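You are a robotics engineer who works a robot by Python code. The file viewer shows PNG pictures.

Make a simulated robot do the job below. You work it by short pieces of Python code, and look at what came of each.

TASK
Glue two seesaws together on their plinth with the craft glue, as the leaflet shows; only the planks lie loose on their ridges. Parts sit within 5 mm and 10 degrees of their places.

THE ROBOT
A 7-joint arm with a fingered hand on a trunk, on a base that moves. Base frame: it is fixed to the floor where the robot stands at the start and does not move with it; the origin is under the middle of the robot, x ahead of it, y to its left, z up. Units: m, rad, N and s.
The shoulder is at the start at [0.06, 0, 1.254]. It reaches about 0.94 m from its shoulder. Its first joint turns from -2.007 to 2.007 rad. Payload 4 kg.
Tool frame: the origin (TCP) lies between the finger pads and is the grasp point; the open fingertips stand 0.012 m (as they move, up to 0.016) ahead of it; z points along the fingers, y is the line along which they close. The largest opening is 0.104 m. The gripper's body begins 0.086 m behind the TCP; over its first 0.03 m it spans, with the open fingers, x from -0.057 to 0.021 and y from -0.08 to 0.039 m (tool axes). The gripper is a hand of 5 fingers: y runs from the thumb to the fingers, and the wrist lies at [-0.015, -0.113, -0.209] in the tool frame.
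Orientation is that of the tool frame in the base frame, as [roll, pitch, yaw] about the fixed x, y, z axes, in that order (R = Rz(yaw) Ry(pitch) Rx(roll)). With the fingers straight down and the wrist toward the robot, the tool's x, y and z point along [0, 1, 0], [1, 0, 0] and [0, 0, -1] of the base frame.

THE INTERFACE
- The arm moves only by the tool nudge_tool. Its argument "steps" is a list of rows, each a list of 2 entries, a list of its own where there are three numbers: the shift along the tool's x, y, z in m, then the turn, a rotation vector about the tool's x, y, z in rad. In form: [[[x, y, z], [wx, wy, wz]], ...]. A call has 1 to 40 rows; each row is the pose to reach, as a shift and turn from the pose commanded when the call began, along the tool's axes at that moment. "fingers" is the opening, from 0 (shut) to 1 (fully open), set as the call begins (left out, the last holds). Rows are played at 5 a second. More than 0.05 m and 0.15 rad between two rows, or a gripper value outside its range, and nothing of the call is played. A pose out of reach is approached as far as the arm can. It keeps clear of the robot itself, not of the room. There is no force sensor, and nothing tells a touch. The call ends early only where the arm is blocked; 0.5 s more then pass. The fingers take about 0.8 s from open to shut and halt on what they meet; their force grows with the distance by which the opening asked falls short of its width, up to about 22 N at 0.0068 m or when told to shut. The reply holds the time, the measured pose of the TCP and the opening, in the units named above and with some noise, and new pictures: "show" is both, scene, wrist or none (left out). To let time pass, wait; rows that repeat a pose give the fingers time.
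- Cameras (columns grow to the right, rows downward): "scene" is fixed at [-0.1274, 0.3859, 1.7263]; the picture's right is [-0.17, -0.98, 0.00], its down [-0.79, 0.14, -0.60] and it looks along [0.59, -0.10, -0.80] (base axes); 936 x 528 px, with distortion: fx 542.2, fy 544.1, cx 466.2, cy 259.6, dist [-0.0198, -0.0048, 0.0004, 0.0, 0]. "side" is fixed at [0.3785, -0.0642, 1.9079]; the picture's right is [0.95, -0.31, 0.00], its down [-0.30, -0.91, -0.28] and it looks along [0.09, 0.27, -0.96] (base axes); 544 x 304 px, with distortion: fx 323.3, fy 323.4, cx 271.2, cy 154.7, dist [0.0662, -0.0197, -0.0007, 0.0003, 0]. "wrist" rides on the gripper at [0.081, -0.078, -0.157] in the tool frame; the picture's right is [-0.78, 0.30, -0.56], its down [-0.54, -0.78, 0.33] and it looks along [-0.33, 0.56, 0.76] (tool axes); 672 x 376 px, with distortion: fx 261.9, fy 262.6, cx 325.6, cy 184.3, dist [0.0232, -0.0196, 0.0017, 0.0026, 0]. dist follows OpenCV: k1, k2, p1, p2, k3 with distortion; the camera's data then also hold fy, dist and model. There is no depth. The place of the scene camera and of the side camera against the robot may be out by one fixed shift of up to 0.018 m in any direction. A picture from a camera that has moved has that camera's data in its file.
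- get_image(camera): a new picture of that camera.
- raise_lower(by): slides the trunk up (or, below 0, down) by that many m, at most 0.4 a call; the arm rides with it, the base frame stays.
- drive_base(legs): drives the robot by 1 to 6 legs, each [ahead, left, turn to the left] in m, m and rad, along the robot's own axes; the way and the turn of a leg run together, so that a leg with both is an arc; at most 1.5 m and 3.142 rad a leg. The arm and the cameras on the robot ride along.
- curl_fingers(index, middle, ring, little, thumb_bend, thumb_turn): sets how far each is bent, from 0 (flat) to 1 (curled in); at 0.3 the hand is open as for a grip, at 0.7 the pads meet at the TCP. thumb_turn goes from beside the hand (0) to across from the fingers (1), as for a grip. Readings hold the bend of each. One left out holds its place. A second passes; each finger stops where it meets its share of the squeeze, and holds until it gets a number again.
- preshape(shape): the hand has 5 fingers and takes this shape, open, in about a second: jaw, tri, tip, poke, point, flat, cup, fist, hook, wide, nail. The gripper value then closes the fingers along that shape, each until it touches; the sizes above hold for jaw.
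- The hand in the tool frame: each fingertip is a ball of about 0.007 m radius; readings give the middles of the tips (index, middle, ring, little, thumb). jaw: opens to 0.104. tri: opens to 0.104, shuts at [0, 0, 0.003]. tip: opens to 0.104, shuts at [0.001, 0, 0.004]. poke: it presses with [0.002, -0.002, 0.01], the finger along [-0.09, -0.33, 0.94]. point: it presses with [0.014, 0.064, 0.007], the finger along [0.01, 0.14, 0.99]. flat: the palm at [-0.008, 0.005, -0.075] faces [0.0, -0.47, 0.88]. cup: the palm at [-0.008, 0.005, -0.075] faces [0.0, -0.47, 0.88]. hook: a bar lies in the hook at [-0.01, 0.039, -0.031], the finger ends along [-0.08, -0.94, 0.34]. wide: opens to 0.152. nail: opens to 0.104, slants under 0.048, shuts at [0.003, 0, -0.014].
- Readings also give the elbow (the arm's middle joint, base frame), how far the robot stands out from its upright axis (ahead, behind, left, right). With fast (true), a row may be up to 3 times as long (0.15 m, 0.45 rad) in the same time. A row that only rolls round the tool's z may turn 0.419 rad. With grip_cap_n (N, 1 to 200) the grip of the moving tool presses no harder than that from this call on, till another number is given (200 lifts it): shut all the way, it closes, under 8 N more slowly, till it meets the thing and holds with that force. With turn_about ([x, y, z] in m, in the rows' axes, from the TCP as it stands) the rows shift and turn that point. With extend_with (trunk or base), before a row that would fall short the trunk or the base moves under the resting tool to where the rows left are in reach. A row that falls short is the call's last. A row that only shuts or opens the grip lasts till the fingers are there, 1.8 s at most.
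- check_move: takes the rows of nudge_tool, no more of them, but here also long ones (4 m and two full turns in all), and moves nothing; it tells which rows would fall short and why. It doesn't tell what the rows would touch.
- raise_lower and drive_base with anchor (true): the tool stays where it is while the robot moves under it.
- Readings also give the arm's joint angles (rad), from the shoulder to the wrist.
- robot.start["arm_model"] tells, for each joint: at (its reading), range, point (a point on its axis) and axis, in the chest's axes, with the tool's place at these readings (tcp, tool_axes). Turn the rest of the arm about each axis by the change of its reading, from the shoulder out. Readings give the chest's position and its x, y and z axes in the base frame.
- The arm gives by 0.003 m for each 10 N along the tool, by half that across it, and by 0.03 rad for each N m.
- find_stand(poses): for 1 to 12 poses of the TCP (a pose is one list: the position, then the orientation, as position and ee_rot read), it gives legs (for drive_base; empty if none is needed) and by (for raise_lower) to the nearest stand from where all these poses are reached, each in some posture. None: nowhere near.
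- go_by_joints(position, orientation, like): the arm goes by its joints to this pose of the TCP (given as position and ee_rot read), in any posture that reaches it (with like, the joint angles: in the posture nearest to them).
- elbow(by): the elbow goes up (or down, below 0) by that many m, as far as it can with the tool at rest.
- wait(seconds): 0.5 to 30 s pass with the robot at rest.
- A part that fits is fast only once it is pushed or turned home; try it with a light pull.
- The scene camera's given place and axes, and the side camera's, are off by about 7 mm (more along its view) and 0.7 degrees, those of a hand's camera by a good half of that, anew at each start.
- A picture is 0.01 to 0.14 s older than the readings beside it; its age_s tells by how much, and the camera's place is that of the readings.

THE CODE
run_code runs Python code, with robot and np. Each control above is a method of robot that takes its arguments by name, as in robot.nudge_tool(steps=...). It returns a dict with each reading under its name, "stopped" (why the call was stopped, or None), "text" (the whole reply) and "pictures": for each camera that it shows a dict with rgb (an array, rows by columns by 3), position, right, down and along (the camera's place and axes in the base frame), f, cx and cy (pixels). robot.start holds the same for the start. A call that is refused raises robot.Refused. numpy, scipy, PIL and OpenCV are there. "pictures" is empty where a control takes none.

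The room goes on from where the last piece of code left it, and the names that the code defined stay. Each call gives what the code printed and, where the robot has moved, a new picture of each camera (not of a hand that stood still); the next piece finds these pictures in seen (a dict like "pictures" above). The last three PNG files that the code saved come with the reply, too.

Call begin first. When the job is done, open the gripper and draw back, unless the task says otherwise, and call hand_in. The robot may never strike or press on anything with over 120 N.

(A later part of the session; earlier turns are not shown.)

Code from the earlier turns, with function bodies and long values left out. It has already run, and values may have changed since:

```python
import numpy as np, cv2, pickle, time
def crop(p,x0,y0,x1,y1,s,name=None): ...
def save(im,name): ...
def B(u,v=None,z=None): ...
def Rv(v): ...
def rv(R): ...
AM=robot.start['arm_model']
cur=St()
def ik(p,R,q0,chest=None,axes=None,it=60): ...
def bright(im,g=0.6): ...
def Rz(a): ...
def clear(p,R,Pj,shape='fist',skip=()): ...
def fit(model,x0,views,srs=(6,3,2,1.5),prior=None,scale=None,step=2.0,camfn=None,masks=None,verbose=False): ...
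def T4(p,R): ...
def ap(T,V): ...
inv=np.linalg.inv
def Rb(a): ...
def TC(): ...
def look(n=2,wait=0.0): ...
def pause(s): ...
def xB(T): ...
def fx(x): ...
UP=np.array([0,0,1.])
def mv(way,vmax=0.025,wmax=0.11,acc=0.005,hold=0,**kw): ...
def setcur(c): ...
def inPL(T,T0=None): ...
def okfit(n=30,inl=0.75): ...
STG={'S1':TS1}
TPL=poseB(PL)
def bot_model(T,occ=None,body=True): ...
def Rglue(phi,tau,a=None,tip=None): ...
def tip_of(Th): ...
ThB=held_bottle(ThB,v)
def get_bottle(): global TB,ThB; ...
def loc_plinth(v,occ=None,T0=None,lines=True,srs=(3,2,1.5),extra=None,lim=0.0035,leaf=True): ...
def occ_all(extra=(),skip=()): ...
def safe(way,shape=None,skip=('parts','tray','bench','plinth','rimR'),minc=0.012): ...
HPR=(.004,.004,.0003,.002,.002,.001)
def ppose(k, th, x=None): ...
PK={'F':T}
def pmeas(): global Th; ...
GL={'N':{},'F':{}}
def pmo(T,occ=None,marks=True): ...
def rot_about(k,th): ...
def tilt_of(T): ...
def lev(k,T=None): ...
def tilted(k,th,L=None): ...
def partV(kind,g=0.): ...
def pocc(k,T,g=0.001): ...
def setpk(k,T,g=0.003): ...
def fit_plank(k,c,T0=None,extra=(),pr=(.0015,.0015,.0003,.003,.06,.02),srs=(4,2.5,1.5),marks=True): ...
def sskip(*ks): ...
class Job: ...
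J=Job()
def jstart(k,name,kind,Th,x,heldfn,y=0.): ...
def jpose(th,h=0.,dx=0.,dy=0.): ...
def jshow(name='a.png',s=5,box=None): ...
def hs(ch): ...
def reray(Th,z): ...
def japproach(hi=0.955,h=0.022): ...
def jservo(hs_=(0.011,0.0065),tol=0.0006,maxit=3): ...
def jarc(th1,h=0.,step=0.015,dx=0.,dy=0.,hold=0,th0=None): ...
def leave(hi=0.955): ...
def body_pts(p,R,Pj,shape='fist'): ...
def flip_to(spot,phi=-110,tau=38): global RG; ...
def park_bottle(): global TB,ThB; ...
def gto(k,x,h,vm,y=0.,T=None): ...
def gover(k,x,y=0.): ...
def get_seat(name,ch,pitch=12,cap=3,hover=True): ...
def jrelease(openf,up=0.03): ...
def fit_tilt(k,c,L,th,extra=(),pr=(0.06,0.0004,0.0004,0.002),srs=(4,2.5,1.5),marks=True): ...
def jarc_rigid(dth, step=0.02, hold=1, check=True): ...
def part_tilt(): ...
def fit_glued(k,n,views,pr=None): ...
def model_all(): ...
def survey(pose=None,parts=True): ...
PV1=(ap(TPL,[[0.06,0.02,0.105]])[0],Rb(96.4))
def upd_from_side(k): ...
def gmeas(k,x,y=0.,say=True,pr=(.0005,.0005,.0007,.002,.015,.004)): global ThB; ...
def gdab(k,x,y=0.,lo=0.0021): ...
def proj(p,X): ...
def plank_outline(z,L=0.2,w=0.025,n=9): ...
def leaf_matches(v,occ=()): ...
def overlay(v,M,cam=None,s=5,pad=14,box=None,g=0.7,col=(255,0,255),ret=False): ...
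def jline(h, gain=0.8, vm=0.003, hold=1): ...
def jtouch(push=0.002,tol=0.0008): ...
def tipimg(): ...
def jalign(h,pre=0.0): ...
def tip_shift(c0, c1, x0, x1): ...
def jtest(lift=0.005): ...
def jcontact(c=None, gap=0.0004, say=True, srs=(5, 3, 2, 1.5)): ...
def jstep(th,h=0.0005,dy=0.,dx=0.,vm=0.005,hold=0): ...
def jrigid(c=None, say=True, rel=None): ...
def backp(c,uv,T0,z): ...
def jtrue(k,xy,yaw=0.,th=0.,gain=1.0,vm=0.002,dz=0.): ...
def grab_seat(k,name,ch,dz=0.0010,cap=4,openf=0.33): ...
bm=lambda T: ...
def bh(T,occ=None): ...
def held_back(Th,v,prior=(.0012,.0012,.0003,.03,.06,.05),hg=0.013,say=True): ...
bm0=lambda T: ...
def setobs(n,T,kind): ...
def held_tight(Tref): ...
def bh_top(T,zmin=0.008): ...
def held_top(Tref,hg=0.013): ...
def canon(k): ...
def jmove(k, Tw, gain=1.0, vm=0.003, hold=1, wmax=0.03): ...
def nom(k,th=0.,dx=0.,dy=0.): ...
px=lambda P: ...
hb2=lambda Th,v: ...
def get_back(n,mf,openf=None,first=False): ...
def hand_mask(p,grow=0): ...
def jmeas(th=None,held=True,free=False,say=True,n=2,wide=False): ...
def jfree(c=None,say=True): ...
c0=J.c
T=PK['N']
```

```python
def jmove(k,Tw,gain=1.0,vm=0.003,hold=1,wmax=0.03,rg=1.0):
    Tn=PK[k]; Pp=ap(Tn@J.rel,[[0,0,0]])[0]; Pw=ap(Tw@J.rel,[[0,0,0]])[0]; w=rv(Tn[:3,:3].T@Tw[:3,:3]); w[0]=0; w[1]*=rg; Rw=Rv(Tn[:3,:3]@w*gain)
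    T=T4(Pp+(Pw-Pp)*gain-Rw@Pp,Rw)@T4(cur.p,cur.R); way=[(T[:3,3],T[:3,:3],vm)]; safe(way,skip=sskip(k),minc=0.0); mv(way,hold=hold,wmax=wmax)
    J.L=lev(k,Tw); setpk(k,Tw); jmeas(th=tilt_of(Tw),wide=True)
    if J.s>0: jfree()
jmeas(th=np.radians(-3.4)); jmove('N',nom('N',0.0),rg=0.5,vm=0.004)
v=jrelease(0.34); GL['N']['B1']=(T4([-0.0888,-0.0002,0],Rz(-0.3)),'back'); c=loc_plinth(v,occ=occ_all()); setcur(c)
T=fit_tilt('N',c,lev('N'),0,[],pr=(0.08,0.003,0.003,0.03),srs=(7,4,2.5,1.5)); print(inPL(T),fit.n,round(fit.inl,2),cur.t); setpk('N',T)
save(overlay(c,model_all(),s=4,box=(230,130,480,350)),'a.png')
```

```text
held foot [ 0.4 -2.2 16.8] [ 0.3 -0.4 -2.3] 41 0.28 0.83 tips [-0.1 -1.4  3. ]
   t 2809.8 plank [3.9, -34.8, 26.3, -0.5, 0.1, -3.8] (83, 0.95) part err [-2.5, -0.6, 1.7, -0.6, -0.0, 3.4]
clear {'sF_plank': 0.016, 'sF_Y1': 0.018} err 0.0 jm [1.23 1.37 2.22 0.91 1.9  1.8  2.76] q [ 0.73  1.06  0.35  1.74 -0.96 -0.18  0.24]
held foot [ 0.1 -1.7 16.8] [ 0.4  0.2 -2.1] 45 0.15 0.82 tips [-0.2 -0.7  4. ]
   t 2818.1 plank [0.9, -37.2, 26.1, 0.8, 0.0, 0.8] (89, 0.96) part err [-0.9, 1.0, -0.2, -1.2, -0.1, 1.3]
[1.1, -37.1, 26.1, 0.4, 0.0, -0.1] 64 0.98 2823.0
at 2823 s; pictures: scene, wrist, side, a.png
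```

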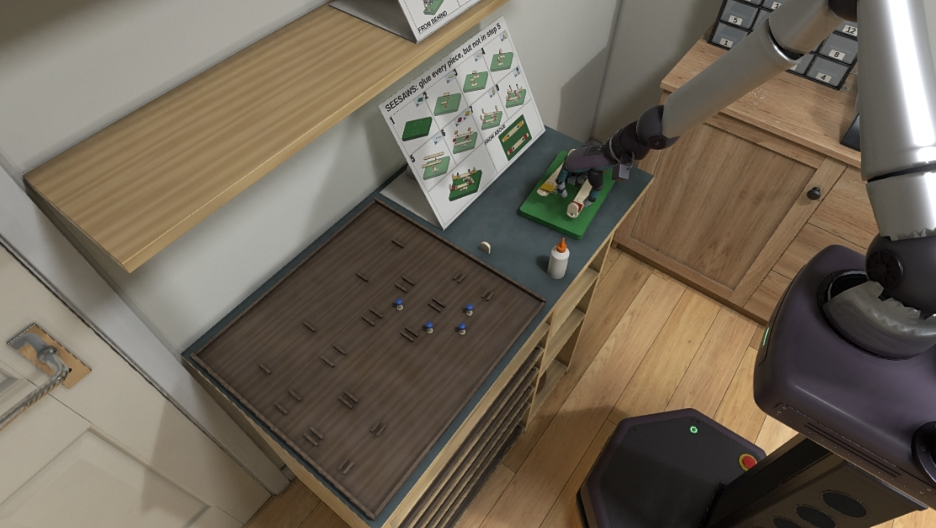

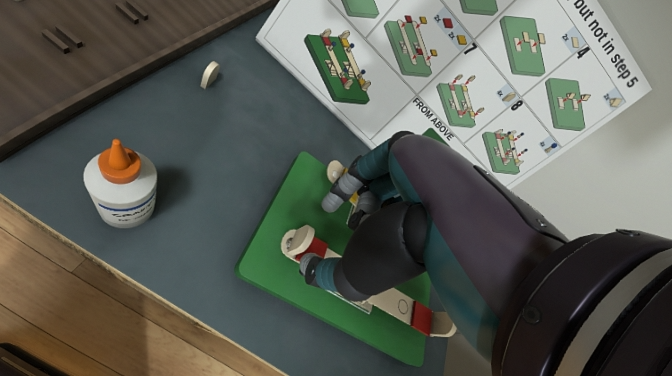

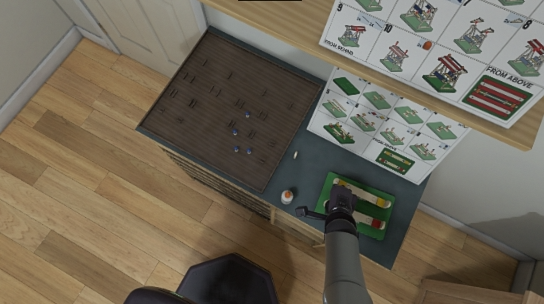

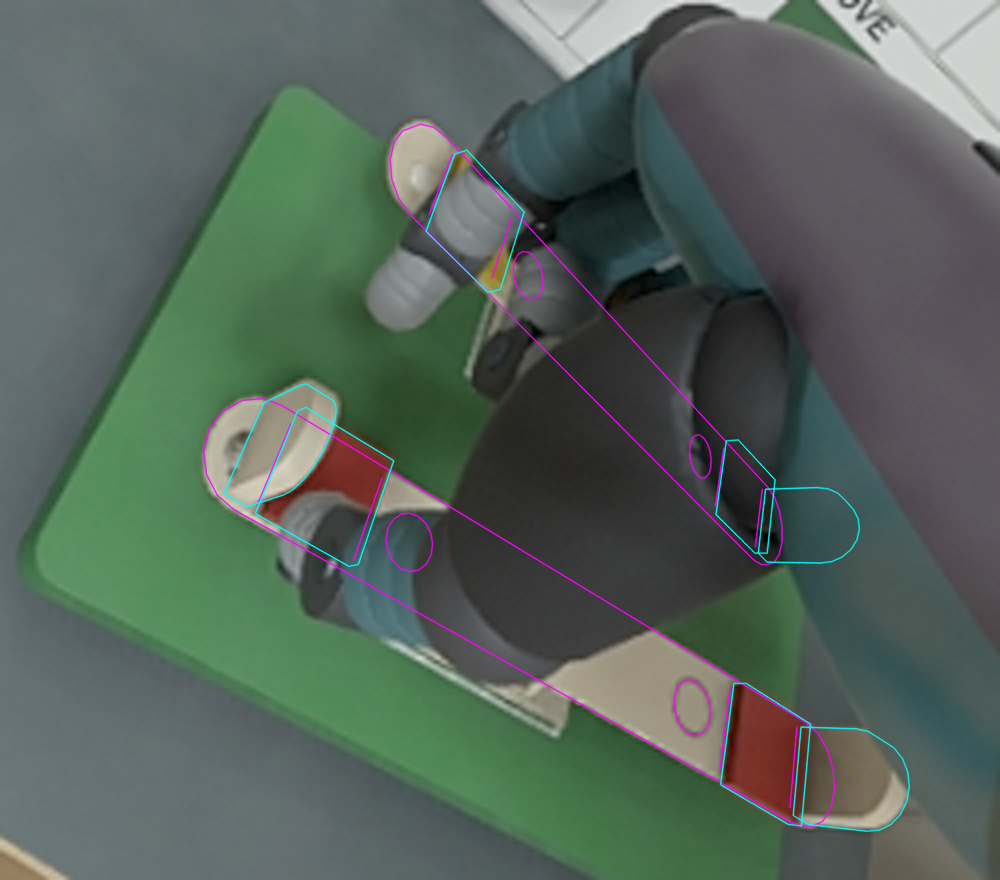

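```python
way=leave(0.975)+[(B(0.25,0.57,0.96),Rb(96.4))]; safe(way,minc=0.006); mv(way,vmax=0.04,wmax=0.14)
Th=get_back('B2',bm0); print(cur.t); canon('F')
jstart('F','B2','back',Th,-0.0874,held_back)
japproach(0.975,h=0.022); Tref=J.Th.copy(); J.heldfn=held_top(Tref); jservo(hs_=(0.012,0.007),maxit=1); jalign(0.0055,0.028); jshow(s=4,box=(260,160,480,350))
```

```text
clear {'bottle': 0.062, 'sF_plank': 0.053, 'sF_Y1': 0.053, 'sN_plank': 0.068, 'sN_R1': 0.064, 'sN_B1': 0.041} err 0.0001 jm [0.97 1.19 1.87 0.84 1.81 1.9  2.41] q [ 0.2   0.93  0.2   1.57 -0.83  0.02  0.59]
clear {'bottle': 0.064} err 0.0002 jm [1.78 1.27 2.4  1.09 2.11 1.86 2.46] q [ 0.03  1.15  0.    1.46 -0.67 -0.15  0.54]
hover [0.2309, 0.5729, 0.8195, 8.0, -0.0, -0.0] 35 0.08 0.0342
low [  0.9  -0.6 -13.7]
at [-0.4  0.6  0.4]
w 0.0178 0.0179 [[-0.1, 15.9, 4.6], [0.1, -17.4, 2.8]]
held foot [ 0.4 -0.6 16.1] mid [ 0.2 -0.6  3.1] [-0.2  1.   0.3] 71 0.06 0.99 s -0.000 tips [ 0.  -0.7  3.7]
2836.0
clear {'sN_plank': 0.058, 'sN_R1': 0.055, 'sN_B1': 0.04} err 0.0001 jm [0.88 1.23 1.57 1.08 2.02 1.58 2.46] q [ 1.03  1.33  0.92  1.44 -0.84  0.34 -0.1 ]
held foot [ 1.  -0.8 16.1] mid [ 0.5 -1.   3.1] [ 0.9  2.  -2. ] 77 0.14 0.94 s 0.002 tips [ 0.  -0.7  3.7]
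   t 2842.0 plank [2.3, 36.6, 26.4, -0.0, -0.3, 14.2] (73, 0.95) part err [-0.3, 0.2, 21.6, -2.2, 1.2, 1.3]
held foot [ 0.9 -0.7 16.1] [ 0.9  2.  -2. ] 45 0.1 0.91 tips [ 0.  -0.7  3.7]
   t 2842.9 plank [2.3, 36.5, 26.5, -0.0, -0.3, 14.2] (82, 0.99) part err [0.1, -0.4, 11.8, -0.1, 0.1, 0.1]
held foot [ 1.1 -0.8 16.1] [ 0.9  1.9 -2. ] 46 0.09 0.93 tips [ 0.  -0.7  3.7]
   t 2843.7 plank [2.3, 36.4, 26.5, 0.1, -0.3, 14.1] (82, 0.98) part err [-0.7, 0.7, 8.2, -0.2, 0.1, -0.0]
held foot [ 1.1 -0.8 16.1] [ 0.9  1.9 -2. ] 46 0.09 0.93 tips [ 0.  -0.7  3.7]
   t 2844.1 plank [2.3, 36.4, 26.4, 0.0, -0.3, 14.1] (84, 0.93) part err [-0.7, 1.0, 7.2, 0.1, 0.0, 0.0]
held foot [ 1.1 -0.7 16.1] [ 0.9  1.8 -2. ] 46 0.07 0.93 tips [ 0.  -0.7  3.7]
   t 2845.0 plank [2.0, 36.4, 26.5, -0.1, -0.3, 14.1] (80, 0.97) part err [-0.2, 0.2, 5.0, 0.3, -0.2, -1.7]
at 2845 s; pictures: scene, wrist, side, a.png
```

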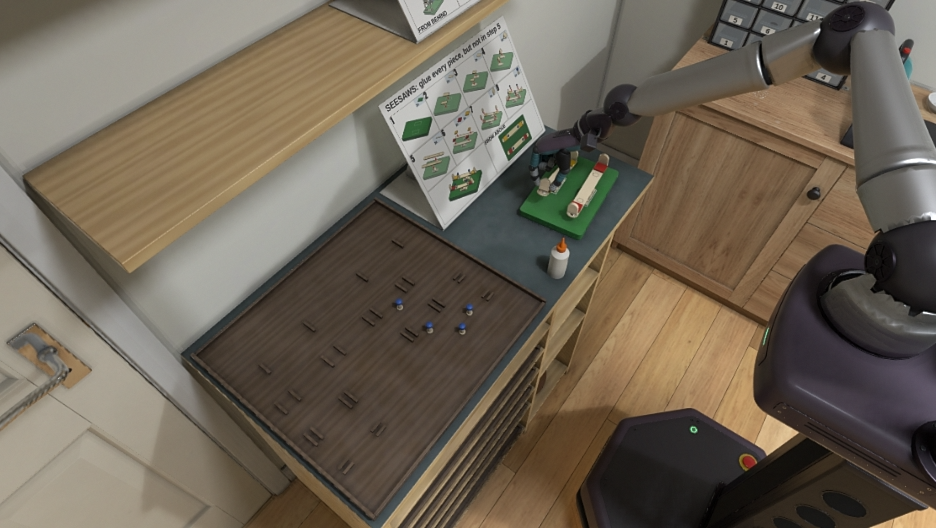

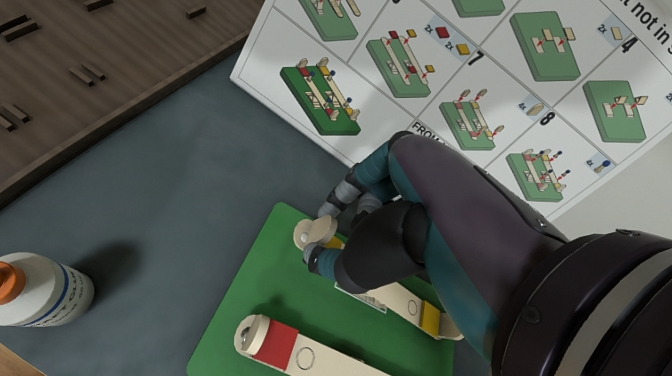

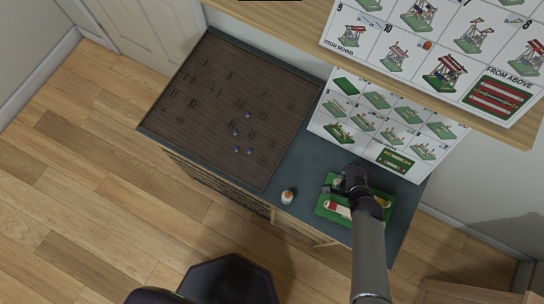

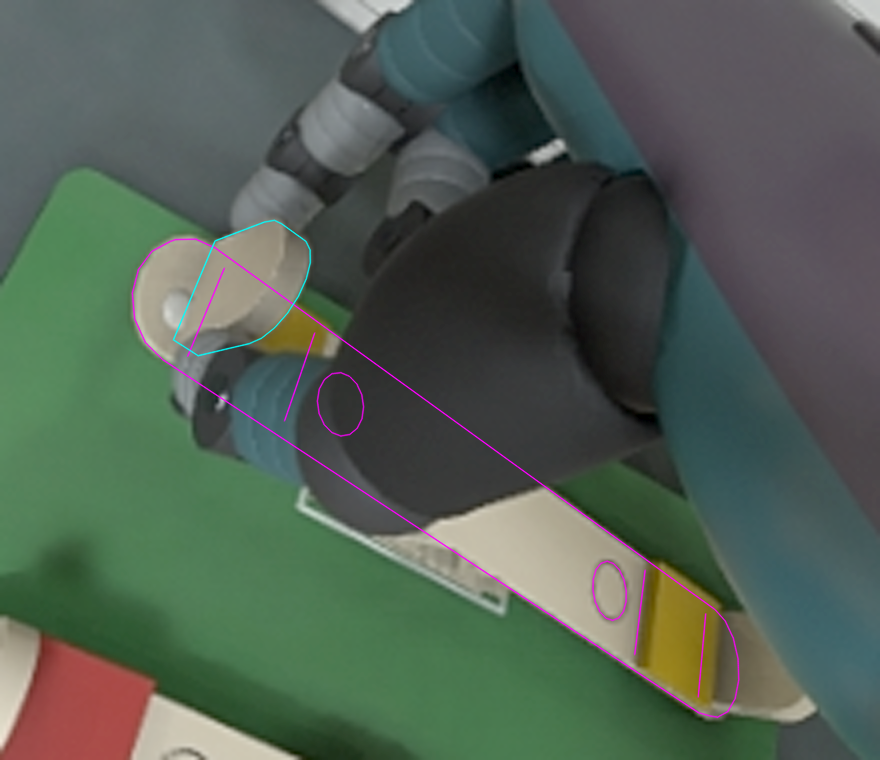

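```python
ca=J.c; jtouch(push=0.0016); cb=J.c
save(np.hstack([bright(crop(x,285,205,365,275,8),0.8) for x in (ca,cb)]),'a.png')
```

```text
held foot [ 1.1 -0.7 16.1] [ 0.9  1.8 -2. ] 46 0.07 0.93 tips [ 0.  -0.7  3.7]
   t 2845.5 plank [2.1, 36.4, 26.5, 0.1, -0.3, 14.1] (82, 0.96) part err [0.1, 0.3, 3.3, 0.2, -0.2, -1.6]
held foot [ 1.1 -0.6 16.1] [ 1.   1.9 -2. ] 47 0.08 0.91 tips [ 0.  -0.7  3.7]
   t 2846.3 plank [2.2, 36.4, 26.5, 0.0, -0.3, 13.6] (81, 0.99) part err [1.2, 0.7, -1.0, 0.3, -0.1, -1.0]
at 2846 s; pictures: scene, wrist, side, a.png
```

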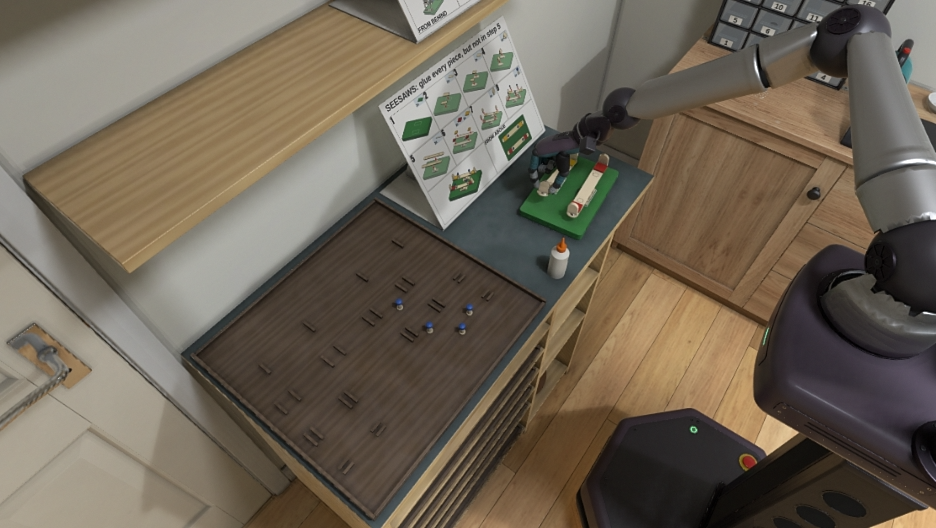

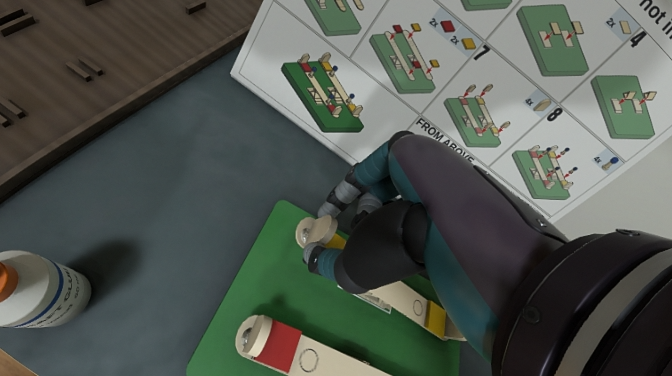

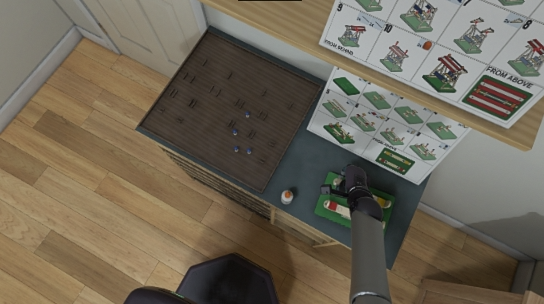

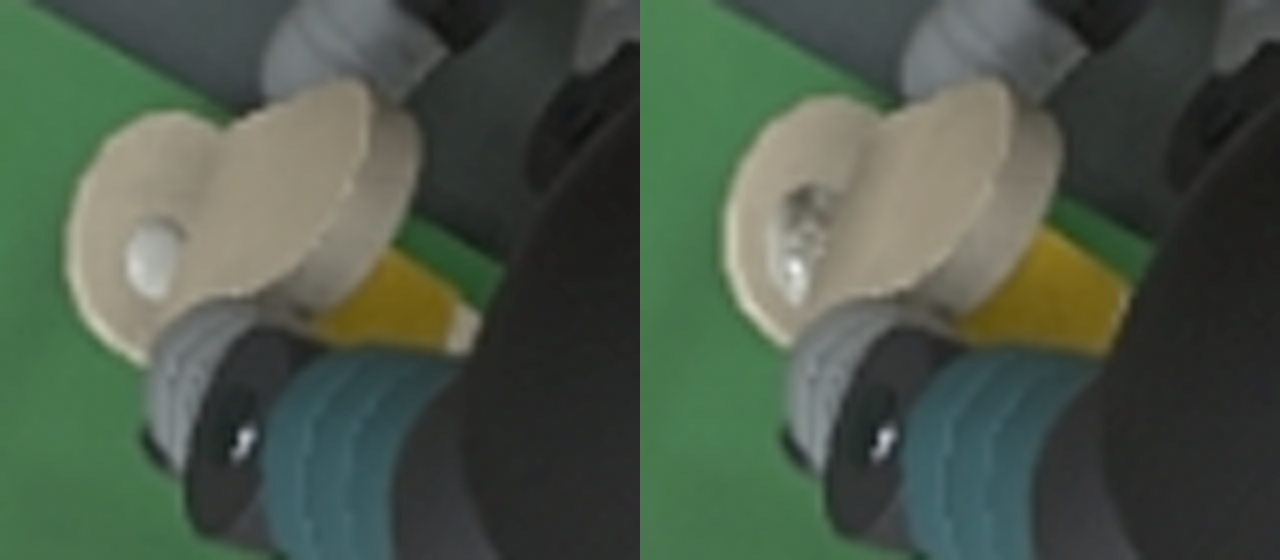

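```python
pause(22); jmeas(); c0=J.c; tip_shift.T=PK['F'].copy(); T=PK['F']
mv([(cur.p-T[:3,0]*0.0025,None,0.0015)],hold=2); jmeas(wide=True); print('shift px',tip_shift(c0,J.c,0.036,0.056))
save(np.hstack([bright(crop(x,280,200,470,350,4),0.7) for x in (c0,J.c)]),'a.png')
```

```text
held foot [ 0.8 -0.7 16.1] [ 0.9  1.9 -1.9] 46 0.11 0.91 tips [ 0.  -0.7  3.7]
   t 2868.3 plank [2.9, 36.5, 26.3, 0.3, -0.2, 13.3] (79, 0.97) part err [0.1, 0.6, -0.7, 0.1, -0.2, -0.7]
held foot [ 1.3 -1.  16.1] [ 0.9  1.8 -1.9] 46 0.09 0.93 tips [ 0.  -0.7  3.7]
   t 2869.1 plank [1.5, 35.4, 26.6, -0.2, -0.3, 12.1] (79, 0.96) part err [-1.1, -0.2, 1.0, 0.5, -0.2, 0.4]
shift px [1.37 0.77 0.99]
at 2869 s; pictures: scene, wrist, side, a.png
```

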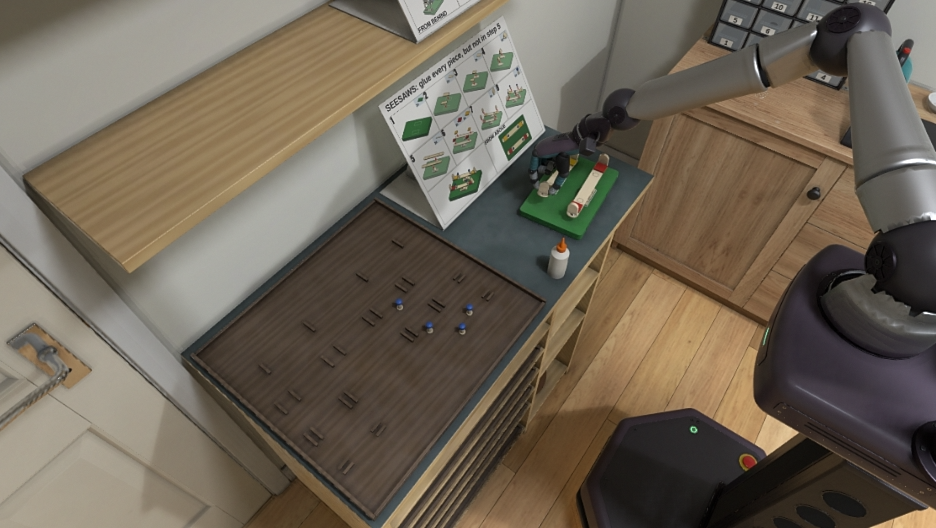

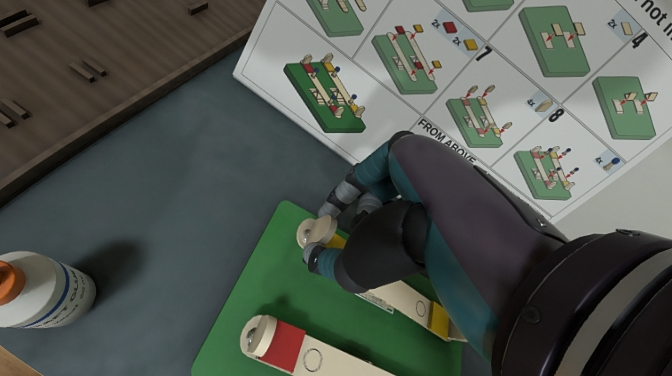

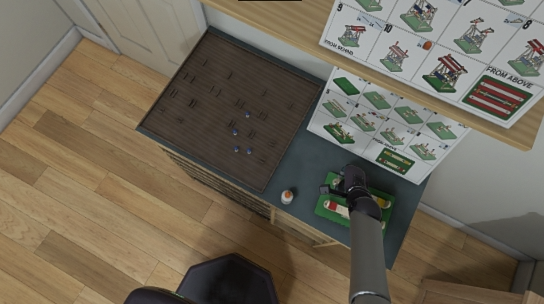

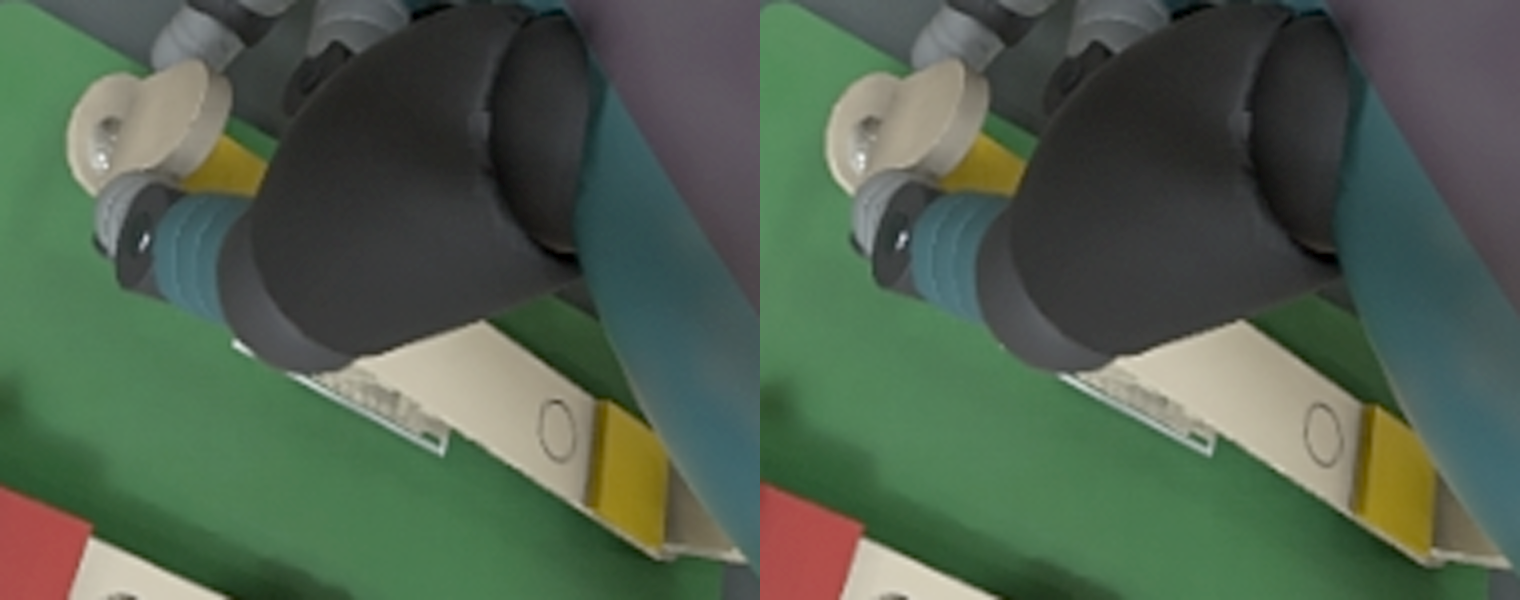

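```python
jmove('F',nom('F',6.0),vm=0.005,wmax=0.04,hold=0); jmove('F',nom('F',0.3),vm=0.004,wmax=0.04)
for i in range(2):
    x=inPL(PK['F']); w=inPL(nom('F',0))
    if abs(x[0]-w[0])>0.8 or abs(x[1]-w[1])>1.5 or abs(x[5])>1.2 or abs(x[3])>1: jmove('F',nom('F',0),gain=0.7,rg=0.7)
v=jrelease(0.34); GL['F']['B2']=(T4([-0.0875,0.0003,0],Rz(0.3)),'back'); setpk('F',nom('F'))
PV1=(PV1[0]+UP*0.012,PV1[1]); c=survey(); canon('N'); canon('F')
save(overlay(c,model_all(),s=4),'a.png')
```

```text
clear {'sN_plank': 0.037, 'sN_R1': 0.034, 'sN_B1': 0.023} err 0.0 jm [1.03 1.41 1.78 1.19 1.97 1.77 2.95] q [ 0.85  1.25  0.69  1.46 -0.9   0.17  0.02]
held foot [ 0.7 -0.7 16.1] [ 0.9  2.  -1.8] 46 0.14 0.91 tips [-0.3 -1.1  4.2]
   t 2872.3 plank [-0.4, 38.1, 26.6, 0.8, -0.0, 7.2] (89, 0.99) part err [0.1, 1.1, -1.3, -0.4, -0.4, -0.5]
clear {'sN_plank': 0.031, 'sN_R1': 0.028, 'sN_B1': 0.021} err 0.0 jm [1.18 1.45 1.98 1.15 1.97 1.9  2.81] q [ 0.59  1.14  0.36  1.51 -0.85 -0.02  0.19]
held foot [ 0.6 -0.  16.1] [ 0.9  2.4 -1.6] 43 0.36 0.86 tips [ 0.3 -1.4  3.2]
   t 2876.7 plank [3.3, 42.1, 26.1, 2.1, 0.0, 0.2] (75, 0.96) part err [-0.2, 1.4, -0.5, -2.4, -0.6, -0.2]
clear {'sN_plank': 0.032, 'sN_R1': 0.029, 'sN_B1': 0.021} err 0.0 jm [1.41 1.44 2.27 1.14 2.06 1.97 2.8 ] q [ 0.55  1.12  0.3   1.51 -0.8  -0.04  0.2 ]
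held foot [ 1.2 -0.5 16.1] [ 0.9  1.8 -1.9] 40 0.11 0.95 tips [ 0.2 -1.   3.6]
   t 2878.8 plank [2.0, 34.7, 26.1, -2.1, -0.0, 0.1] (112, 0.94) part err [-0.2, 1.7, -0.7, 0.4, -0.7, -0.8]
clear {'sN_plank': 0.032, 'sN_R1': 0.029, 'sN_B1': 0.021} err 0.0 jm [1.37 1.45 2.21 1.15 2.03 2.   2.83] q [ 0.59  1.14  0.35  1.5  -0.84 -0.01  0.17]
held foot [ 0.8 -0.4 16.1] [ 0.8  1.5 -2. ] 42 0.15 0.95 tips [-0.5 -0.5  3.5]
   t 2881.0 plank [1.9, 36.4, 26.1, -1.0, 0.0, -0.3] (99, 0.95) part err [-0.4, 1.3, -0.1, 0.3, -0.6, -0.6]
clear {'sN_plank': 0.068, 'sN_R2': 0.078, 'sN_R1': 0.064, 'sN_B4': 0.06, 'sN_B1': 0.047, 'sF_plank': 0.058, 'sF_Y1': 0.054, 'sF_Y2': 0.075, 'sF_B3': 0.058, 'sF_B2': 0.031} err 0.0 jm [0.84 1.31 1.65 1.08 2.01 1.58 2.68] q [ 1.12  1.28  0.91  1.3  -0.83  0.43 -0.32]
fix [-0.9  0.  -0.3]
N [1.9, -37.0, 26.8, 0.7, 0.0, 0.4] 226 0.78
Traceback (most recent call last):
  File "code264", line 6, in <module>
    PV1=(PV1[0]+UP*0.012,PV1[1]); c=survey(); canon('N'); canon('F')
                                    ~~~~~~^^
  File "code175", line 9, in survey
    T=fit_plank(k,c,pr=(.003,.002,.0003,.003,.06,.04),srs=(7,4,2.5,1.5)); print(k,inPL(T),fit.n,round(fit.inl,2)); okfit(100,0.8); setpk(k,T)
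                                                                                                                   ~~~~~^^^^^^^^^
AssertionError: ('bad fit', 226, 0.7787610619469026, 0.21392555992726991)
at 2887 s; pictures: scene, wrist, side
```

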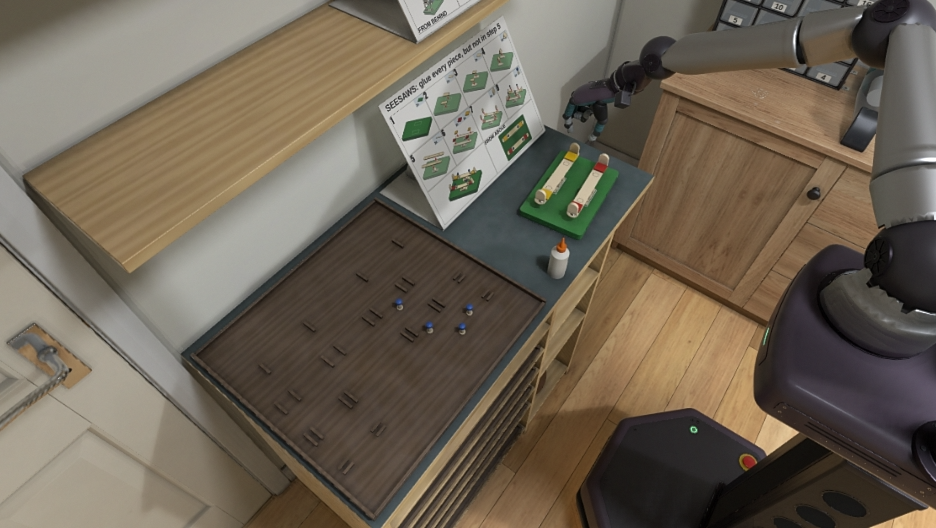

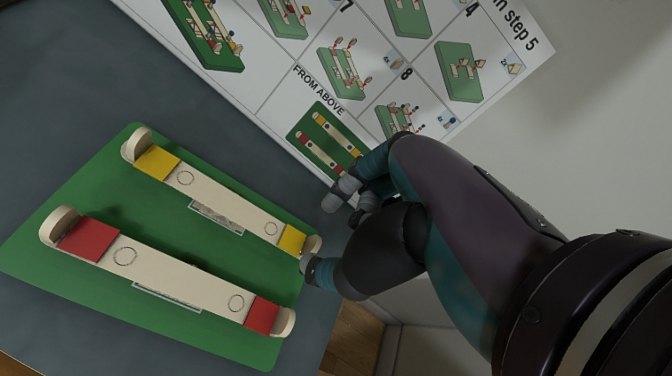

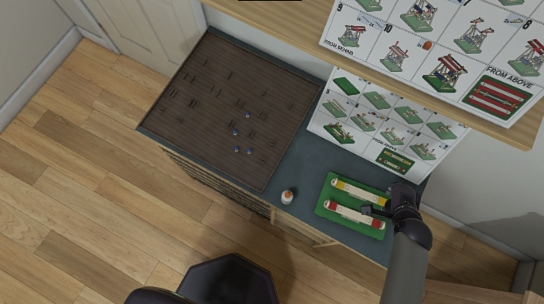

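```python
def survey(pose=None):
    P,R=pose or PV1; way=[(np.r_[cur.p[:2],max(cur.p[2]+0.001,P[2])],None),(P,R)]; safe(way,minc=0.002); mv(way); v=look(3); c=loc_plinth(v,occ=occ_all()); setcur(c); print('fix',np.round(loc_plinth.d*1000,1))
    for k in'NF':
        T=fit_plank(k,c,pr=(.003,.002,.0003,.003,.06,.04),srs=(7,4,2.5,1.5)); print(k,inPL(T),fit.n,round(fit.inl,2)); okfit(60,0.65); setpk(k,T); canon(k)
    return c
c=survey(); save(overlay(c,model_all(),s=4),'a.png')
```

```text
clear {'sN_R2': 0.078, 'sN_B4': 0.06, 'sF_plank': 0.079, 'sF_Y2': 0.075, 'sF_B3': 0.058} err 0.0 jm [0.83 1.42 1.63 1.27 2.   1.56 2.7 ] q [ 1.12  1.28  0.93  1.3  -0.87  0.44 -0.3 ]
fix [-0.8  0.  -0.4]
N [1.8, -37.0, 26.7, 0.7, 0.0, 0.2] 226 0.77
F [1.2, 37.1, 26.3, -0.9, 0.1, 0.1] 171 0.99
at 2888 s; pictures: scene, wrist, side, a.png
```

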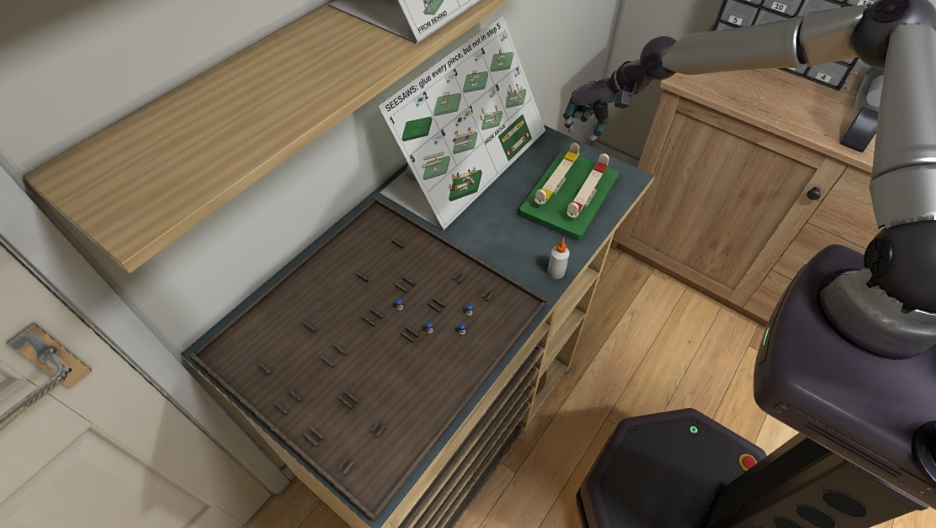

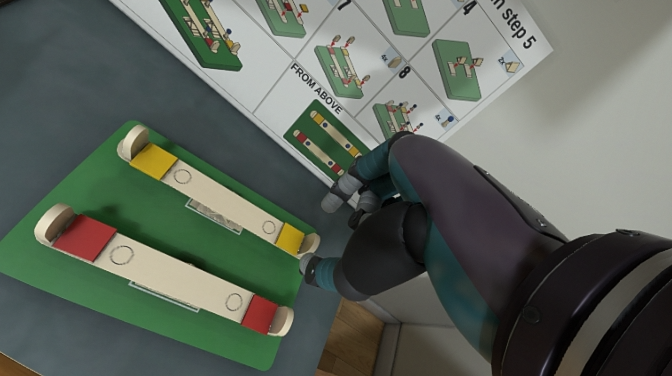

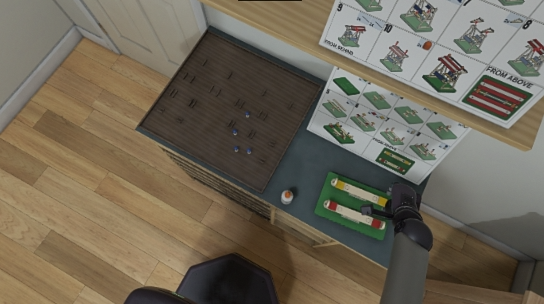

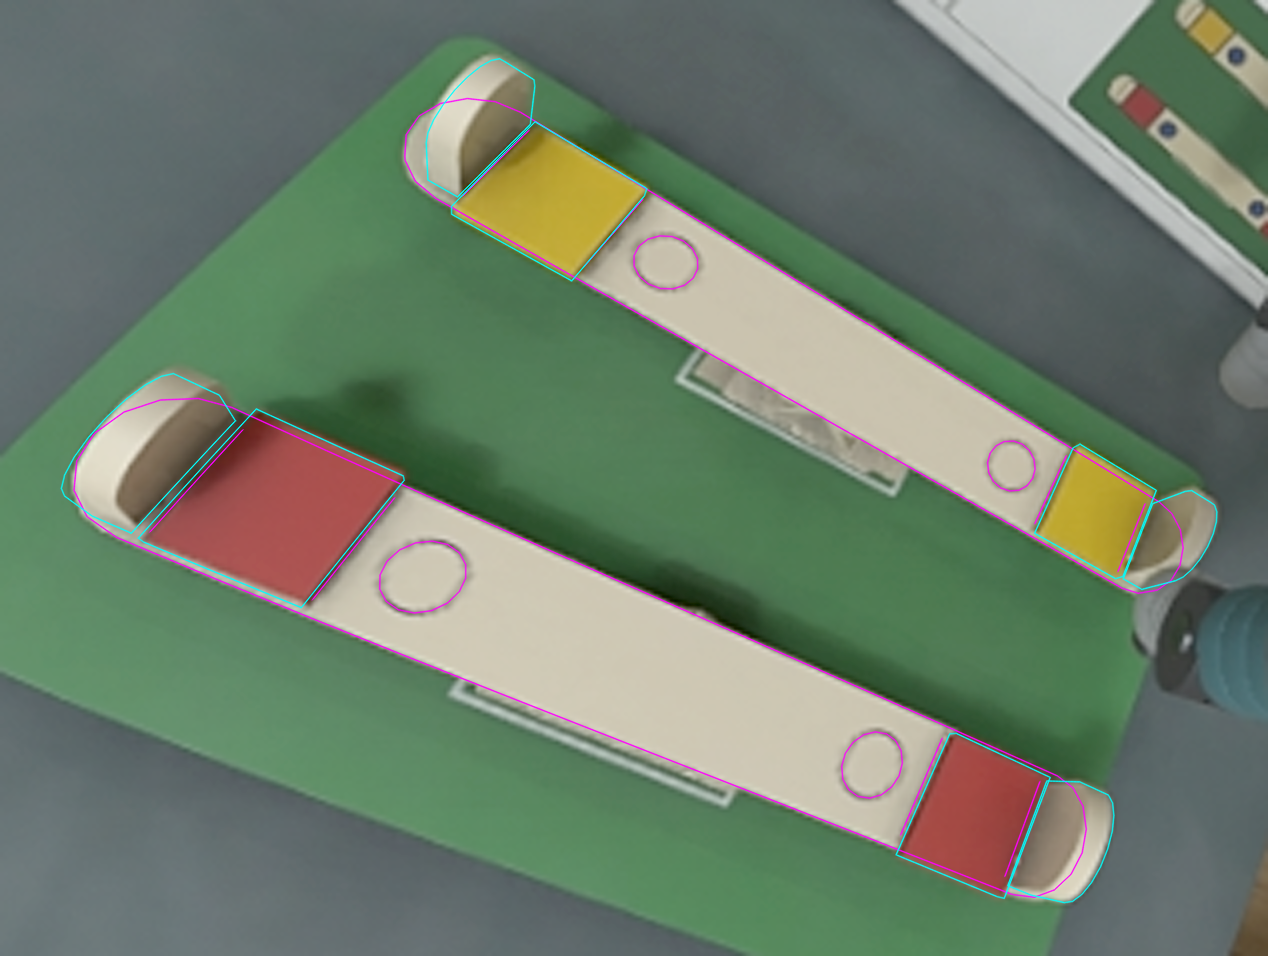

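```python
GL['N']['B1']=(T4([-0.0884,0.0006,0],Rz(-0.5)),'back'); setpk('N',PK['N'])
def gclear(k,x,phi,tau,h=0.002):
    R=Rglue(phi,tau,ThB[:3,2]); p=ap(PK[k],[[x,0,h]])[0]-R@tip_of(ThB)
    q,e,Pj=ik(p,R,np.array([0.4,1.2,0,1.7,-0.1,-0.9,-1.6]),it=40); lo,hi=np.array(AM['range']).T
    d=clear(p,R,Pj,'bot',('parts','bottle')); cam=ap(inv(TPL),[p+R@TC()[:3,3]])[0]
    print(k,x,phi,tau,{a:round(b,3) for a,b in d.items() if b<0.035},'cam',np.round(cam*1000),'err %.4f'%e,'jm',round(np.minimum(q-lo,hi-q).min(),2))
for k in 'FN':
    for x in (0.046,-0.046):
        for phi,tau in ((-110,38),(-100,38),(-110,45)): gclear(k,x,phi,tau)
```

```text
F 0.046 -110 38 {'plinth': 0.033, 'sF_plank': 0.01, 'sF_Y2': 0.009, 'sF_B3': 0.016, 'sN_plank': 0.028, 'sN_R1': 0.034} cam [-24. -99.  59.] err 0.0001 jm 1.14
F 0.046 -100 38 {'sF_plank': 0.01, 'sF_Y2': 0.01, 'sF_B3': 0.021} cam [   1. -110.   59.] err 0.0000 jm 1.1
F 0.046 -110 45 {'plinth': 0.034, 'sF_plank': 0.008, 'sF_Y2': 0.007, 'sF_B3': 0.016} cam [-21. -95.  77.] err 0.0001 jm 1.19
F -0.046 -110 38 {'plinth': 0.033, 'sF_plank': 0.01, 'sF_Y1': 0.015, 'sF_B2': 0.018, 'sN_plank': 0.03, 'sN_B1': 0.027} cam [-116.  -98.   59.] err 0.0002 jm 1.03
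F -0.046 -100 38 {'sF_plank': 0.01, 'sF_Y1': 0.013, 'sF_B2': 0.013, 'sN_B1': 0.029} cam [ -91. -108.   59.] err 0.0000 jm 1.01
F -0.046 -110 45 {'plinth': 0.035, 'sF_plank': 0.008, 'sF_Y1': 0.015, 'sF_B2': 0.021, 'sN_B1': 0.026} cam [-113.  -94.   78.] err 0.0001 jm 1.05
N 0.046 -110 38 {'sF_plank': 0.03, 'sF_Y2': 0.027, 'sF_B3': 0.025, 'sN_plank': 0.01, 'sN_R2': 0.009, 'sN_B4': 0.015} cam [ -23. -172.   59.] err 0.0000 jm 0.94
N 0.046 -100 38 {'sF_plank': 0.03, 'sF_Y2': 0.03, 'sF_B3': 0.027, 'sN_plank': 0.01, 'sN_R2': 0.01, 'sN_B4': 0.02} cam [   2. -182.   59.] err 0.0000 jm 0.93
N 0.046 -110 45 {'plinth': 0.034, 'sF_plank': 0.023, 'sF_Y2': 0.019, 'sF_B3': 0.016, 'sN_plank': 0.008, 'sN_R2': 0.007, 'sN_B4': 0.015} cam [ -21. -168.   77.] err 0.0000 jm 0.97
N -0.046 -110 38 {'sF_plank': 0.031, 'sF_Y1': 0.028, 'sF_B2': 0.017, 'sN_plank': 0.01, 'sN_R1': 0.015, 'sN_B1': 0.019} cam [-115. -173.   59.] err 0.0002 jm 0.8
N -0.046 -100 38 {'sF_plank': 0.031, 'sF_Y1': 0.027, 'sF_B2': 0.014, 'sN_plank': 0.01, 'sN_R1': 0.014, 'sN_B1': 0.013} cam [ -90. -184.   59.] err 0.0002 jm 0.79
N -0.046 -110 45 {'plinth': 0.035, 'sF_plank': 0.023, 'sF_Y1': 0.022, 'sF_B2': 0.012, 'sN_plank': 0.008, 'sN_R1': 0.015, 'sN_B1': 0.022} cam [-113. -169.   78.] err 0.0001 jm 0.82
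at 2888 s; pictures: none, as the robot has not moved
```

```python
print(HPR); print({n:fx(xB(STG[n])) for n in('H1','H2','H3','H4')})
way=[(np.r_[cur.p[:2],0.99],None),(B(0.36,0.50,0.99),Rb(96))]; safe(way,minc=0.01); mv(way,vmax=0.04,wmax=0.14)
get_bottle()
flip_to(ap(PK['F'],[[0.046,0,0]])[0]); c=gover('F',0.046)
save(overlay(c,model_all()+bot_model(c['T']@ThB),s=3,box=(120,20,420,300)),'a.png')
```

```text
(0.004, 0.004, 0.0003, 0.002, 0.002, 0.001)
{'H1': [0.0072, 0.5422, 0.825, 0.0, 0.0, 0.0], 'H2': [0.0114, 0.6227, 0.825, -10.0, -0.0, -0.0], 'H3': [0.0838, 0.5062, 0.825, -20.0, 0.0, 0.0], 'H4': [0.0432, 0.4919, 0.825, -20.0, -0.0, 0.0]}
clear {'sF_B3': 0.072, 'sN_B4': 0.074} err 0.0 jm [0.82 1.14 1.6  0.88 1.96 1.52 2.68] q [ 0.68  0.83  0.47  1.78 -0.88  0.03  0.32]
clear {'bench': 0.043, 'plinth': 0.067, 'bottle': 0.04} err 0.0 jm [0.62 0.72 1.56 0.3  2.04 0.45 2.69] q [ 1.26  1.98  0.55  2.09 -0.73 -1.53  0.32]
bottle at [0.2758, 0.4248, 0.8196]
clear {'bench': 0.054, 'tray': 0.077, 'rimR': 0.077, 'sF_B3': 0.076, 'sN_B1': 0.065} err 0.0 jm [0.9  0.9  1.76 0.4  2.42 0.41 1.41] q [ 0.39  1.03 -0.04  1.62 -0.21 -0.7  -1.59]
clear {'bench': 0.058, 'plinth': 0.038, 'sF_plank': 0.012, 'sF_Y1': 0.048, 'sF_Y2': 0.01, 'sF_B3': 0.017, 'sF_B2': 0.044, 'sN_plank': 0.037, 'sN_R2': 0.067, 'sN_R1': 0.041, 'sN_B4': 0.068, 'sN_B1': 0.048} err 0.0001 jm [1.56 1.35 2.52 1.03 2.65 1.2  1.39] q [ 0.39  1.25 -0.05  1.5  -0.18 -0.8  -1.61]
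   t 2914.5 tip err [-0.  -1.5 34.4] by plank [-0.  -2.2 34.3] (221, 1.0) (17, 50) plank [1.2, 37.8, 26.1, -0.9, -0.1, 0.0]
at 2915 s; pictures: scene, wrist, side, a.png
```

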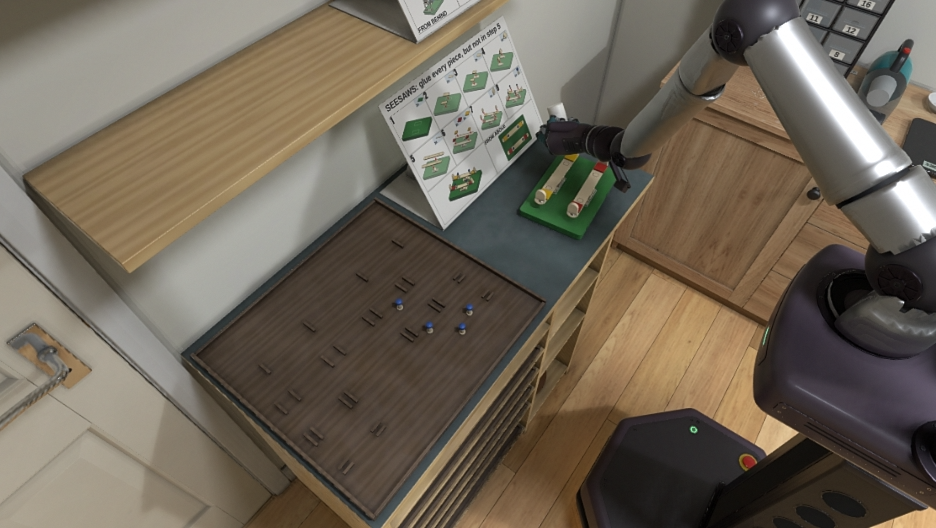

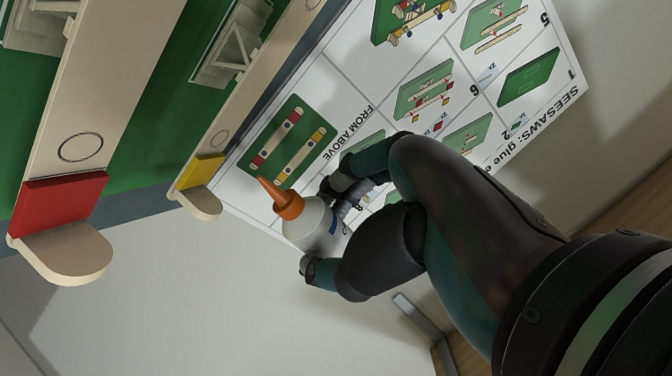

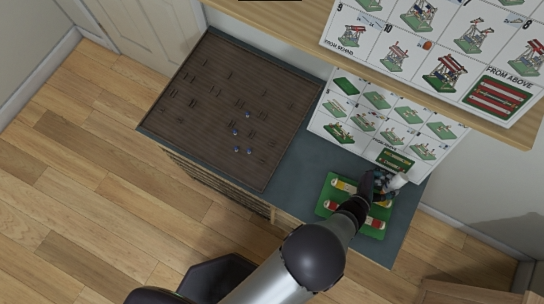

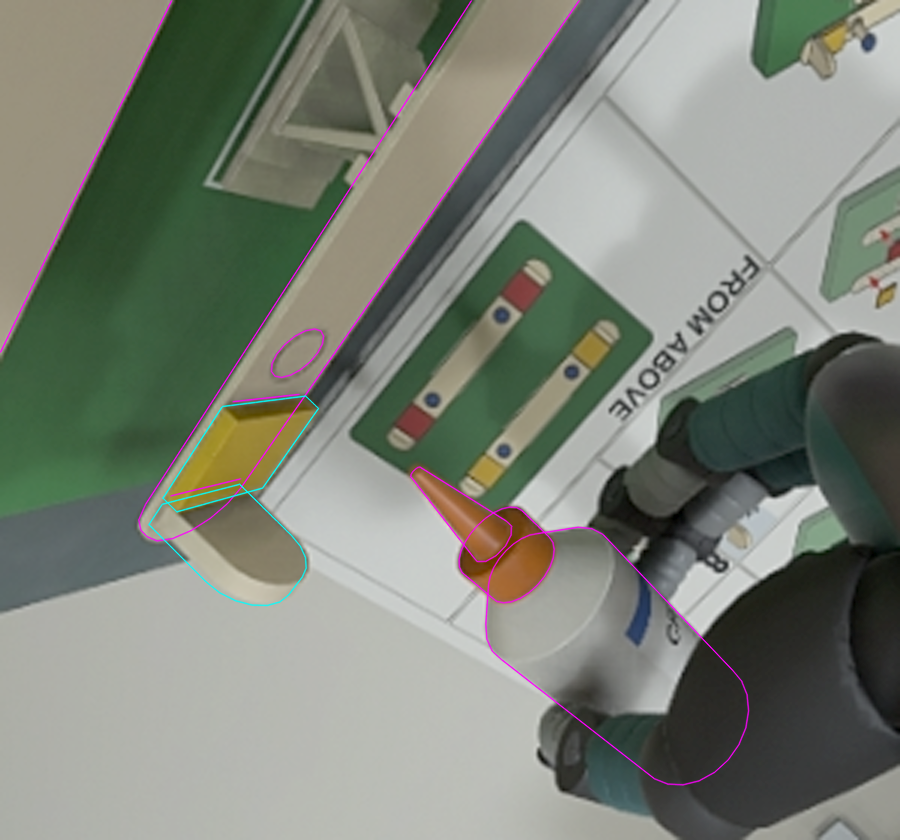

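```python
im1,t1=gdab('F',0.046,lo=0.0023)
gover('F',-0.046); im2,t2=gdab('F',-0.046,lo=0.0023); print(t1,t2)
save(np.vstack([im1,im2]),'a.png')
```

```text
t 2915.8 tip err [-1.   0.8 11.7] by plank [-1.1 -0.  11.9] (260, 1.0) (23, 46) plank [1.3, 38.1, 26.0, -0.8, -0.2, 0.1]
   t 2916.5 tip err [-0.7 -0.3  6.9] by plank [-0.7 -0.8  7.1] (260, 1.0) (39, 45) plank [1.3, 38.1, 25.7, -1.0, -0.2, 0.0]
   t 2917.9 tip err [ 0.7 -0.4  2.2] by plank [ 0.6 -0.7  2.2] (266, 1.0) (104, 43) plank [1.3, 37.9, 26.0, -1.0, -0.1, 0.1]
clear {'bench': 0.058, 'plinth': 0.038, 'sN_plank': 0.037, 'sN_R1': 0.043, 'sN_B1': 0.03, 'sF_plank': 0.012, 'sF_Y1': 0.016, 'sF_Y2': 0.061, 'sF_B3': 0.05, 'sF_B2': 0.022} err 0.0 jm [1.57 1.33 2.51 0.91 2.66 1.12 1.29] q [ 0.2   1.22 -0.05  1.64  0.06 -0.89 -1.7 ]
   t 2923.7 tip err [-1.6 -1.2 33.6] by plank [-1.7 -1.7 33.8] (194, 0.99) (28, 42) plank [1.4, 38.0, 25.9, -0.9, -0.1, -0.0]
   t 2924.9 tip err [ 1.3  0.3 12.9] by plank [ 1.  -0.5 13.1] (184, 0.99) (39, 35) plank [1.6, 38.4, 25.7, -0.9, -0.2, 0.1]
   t 2925.6 tip err [1.  1.4 6.7] by plank [0.7 1.  6.7] (160, 1.0) (48, 33) plank [1.8, 38.3, 25.7, -0.9, -0.1, 0.1]
   t 2926.9 tip err [-0.2 -1.4  1.8] by plank [-0.3 -1.4  2. ] (144, 1.0) (76, 35) plank [1.5, 37.9, 25.9, -0.9, -0.0, -0.3]
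2917.9 2926.9
at 2928 s; pictures: scene, wrist, side, a.png
```

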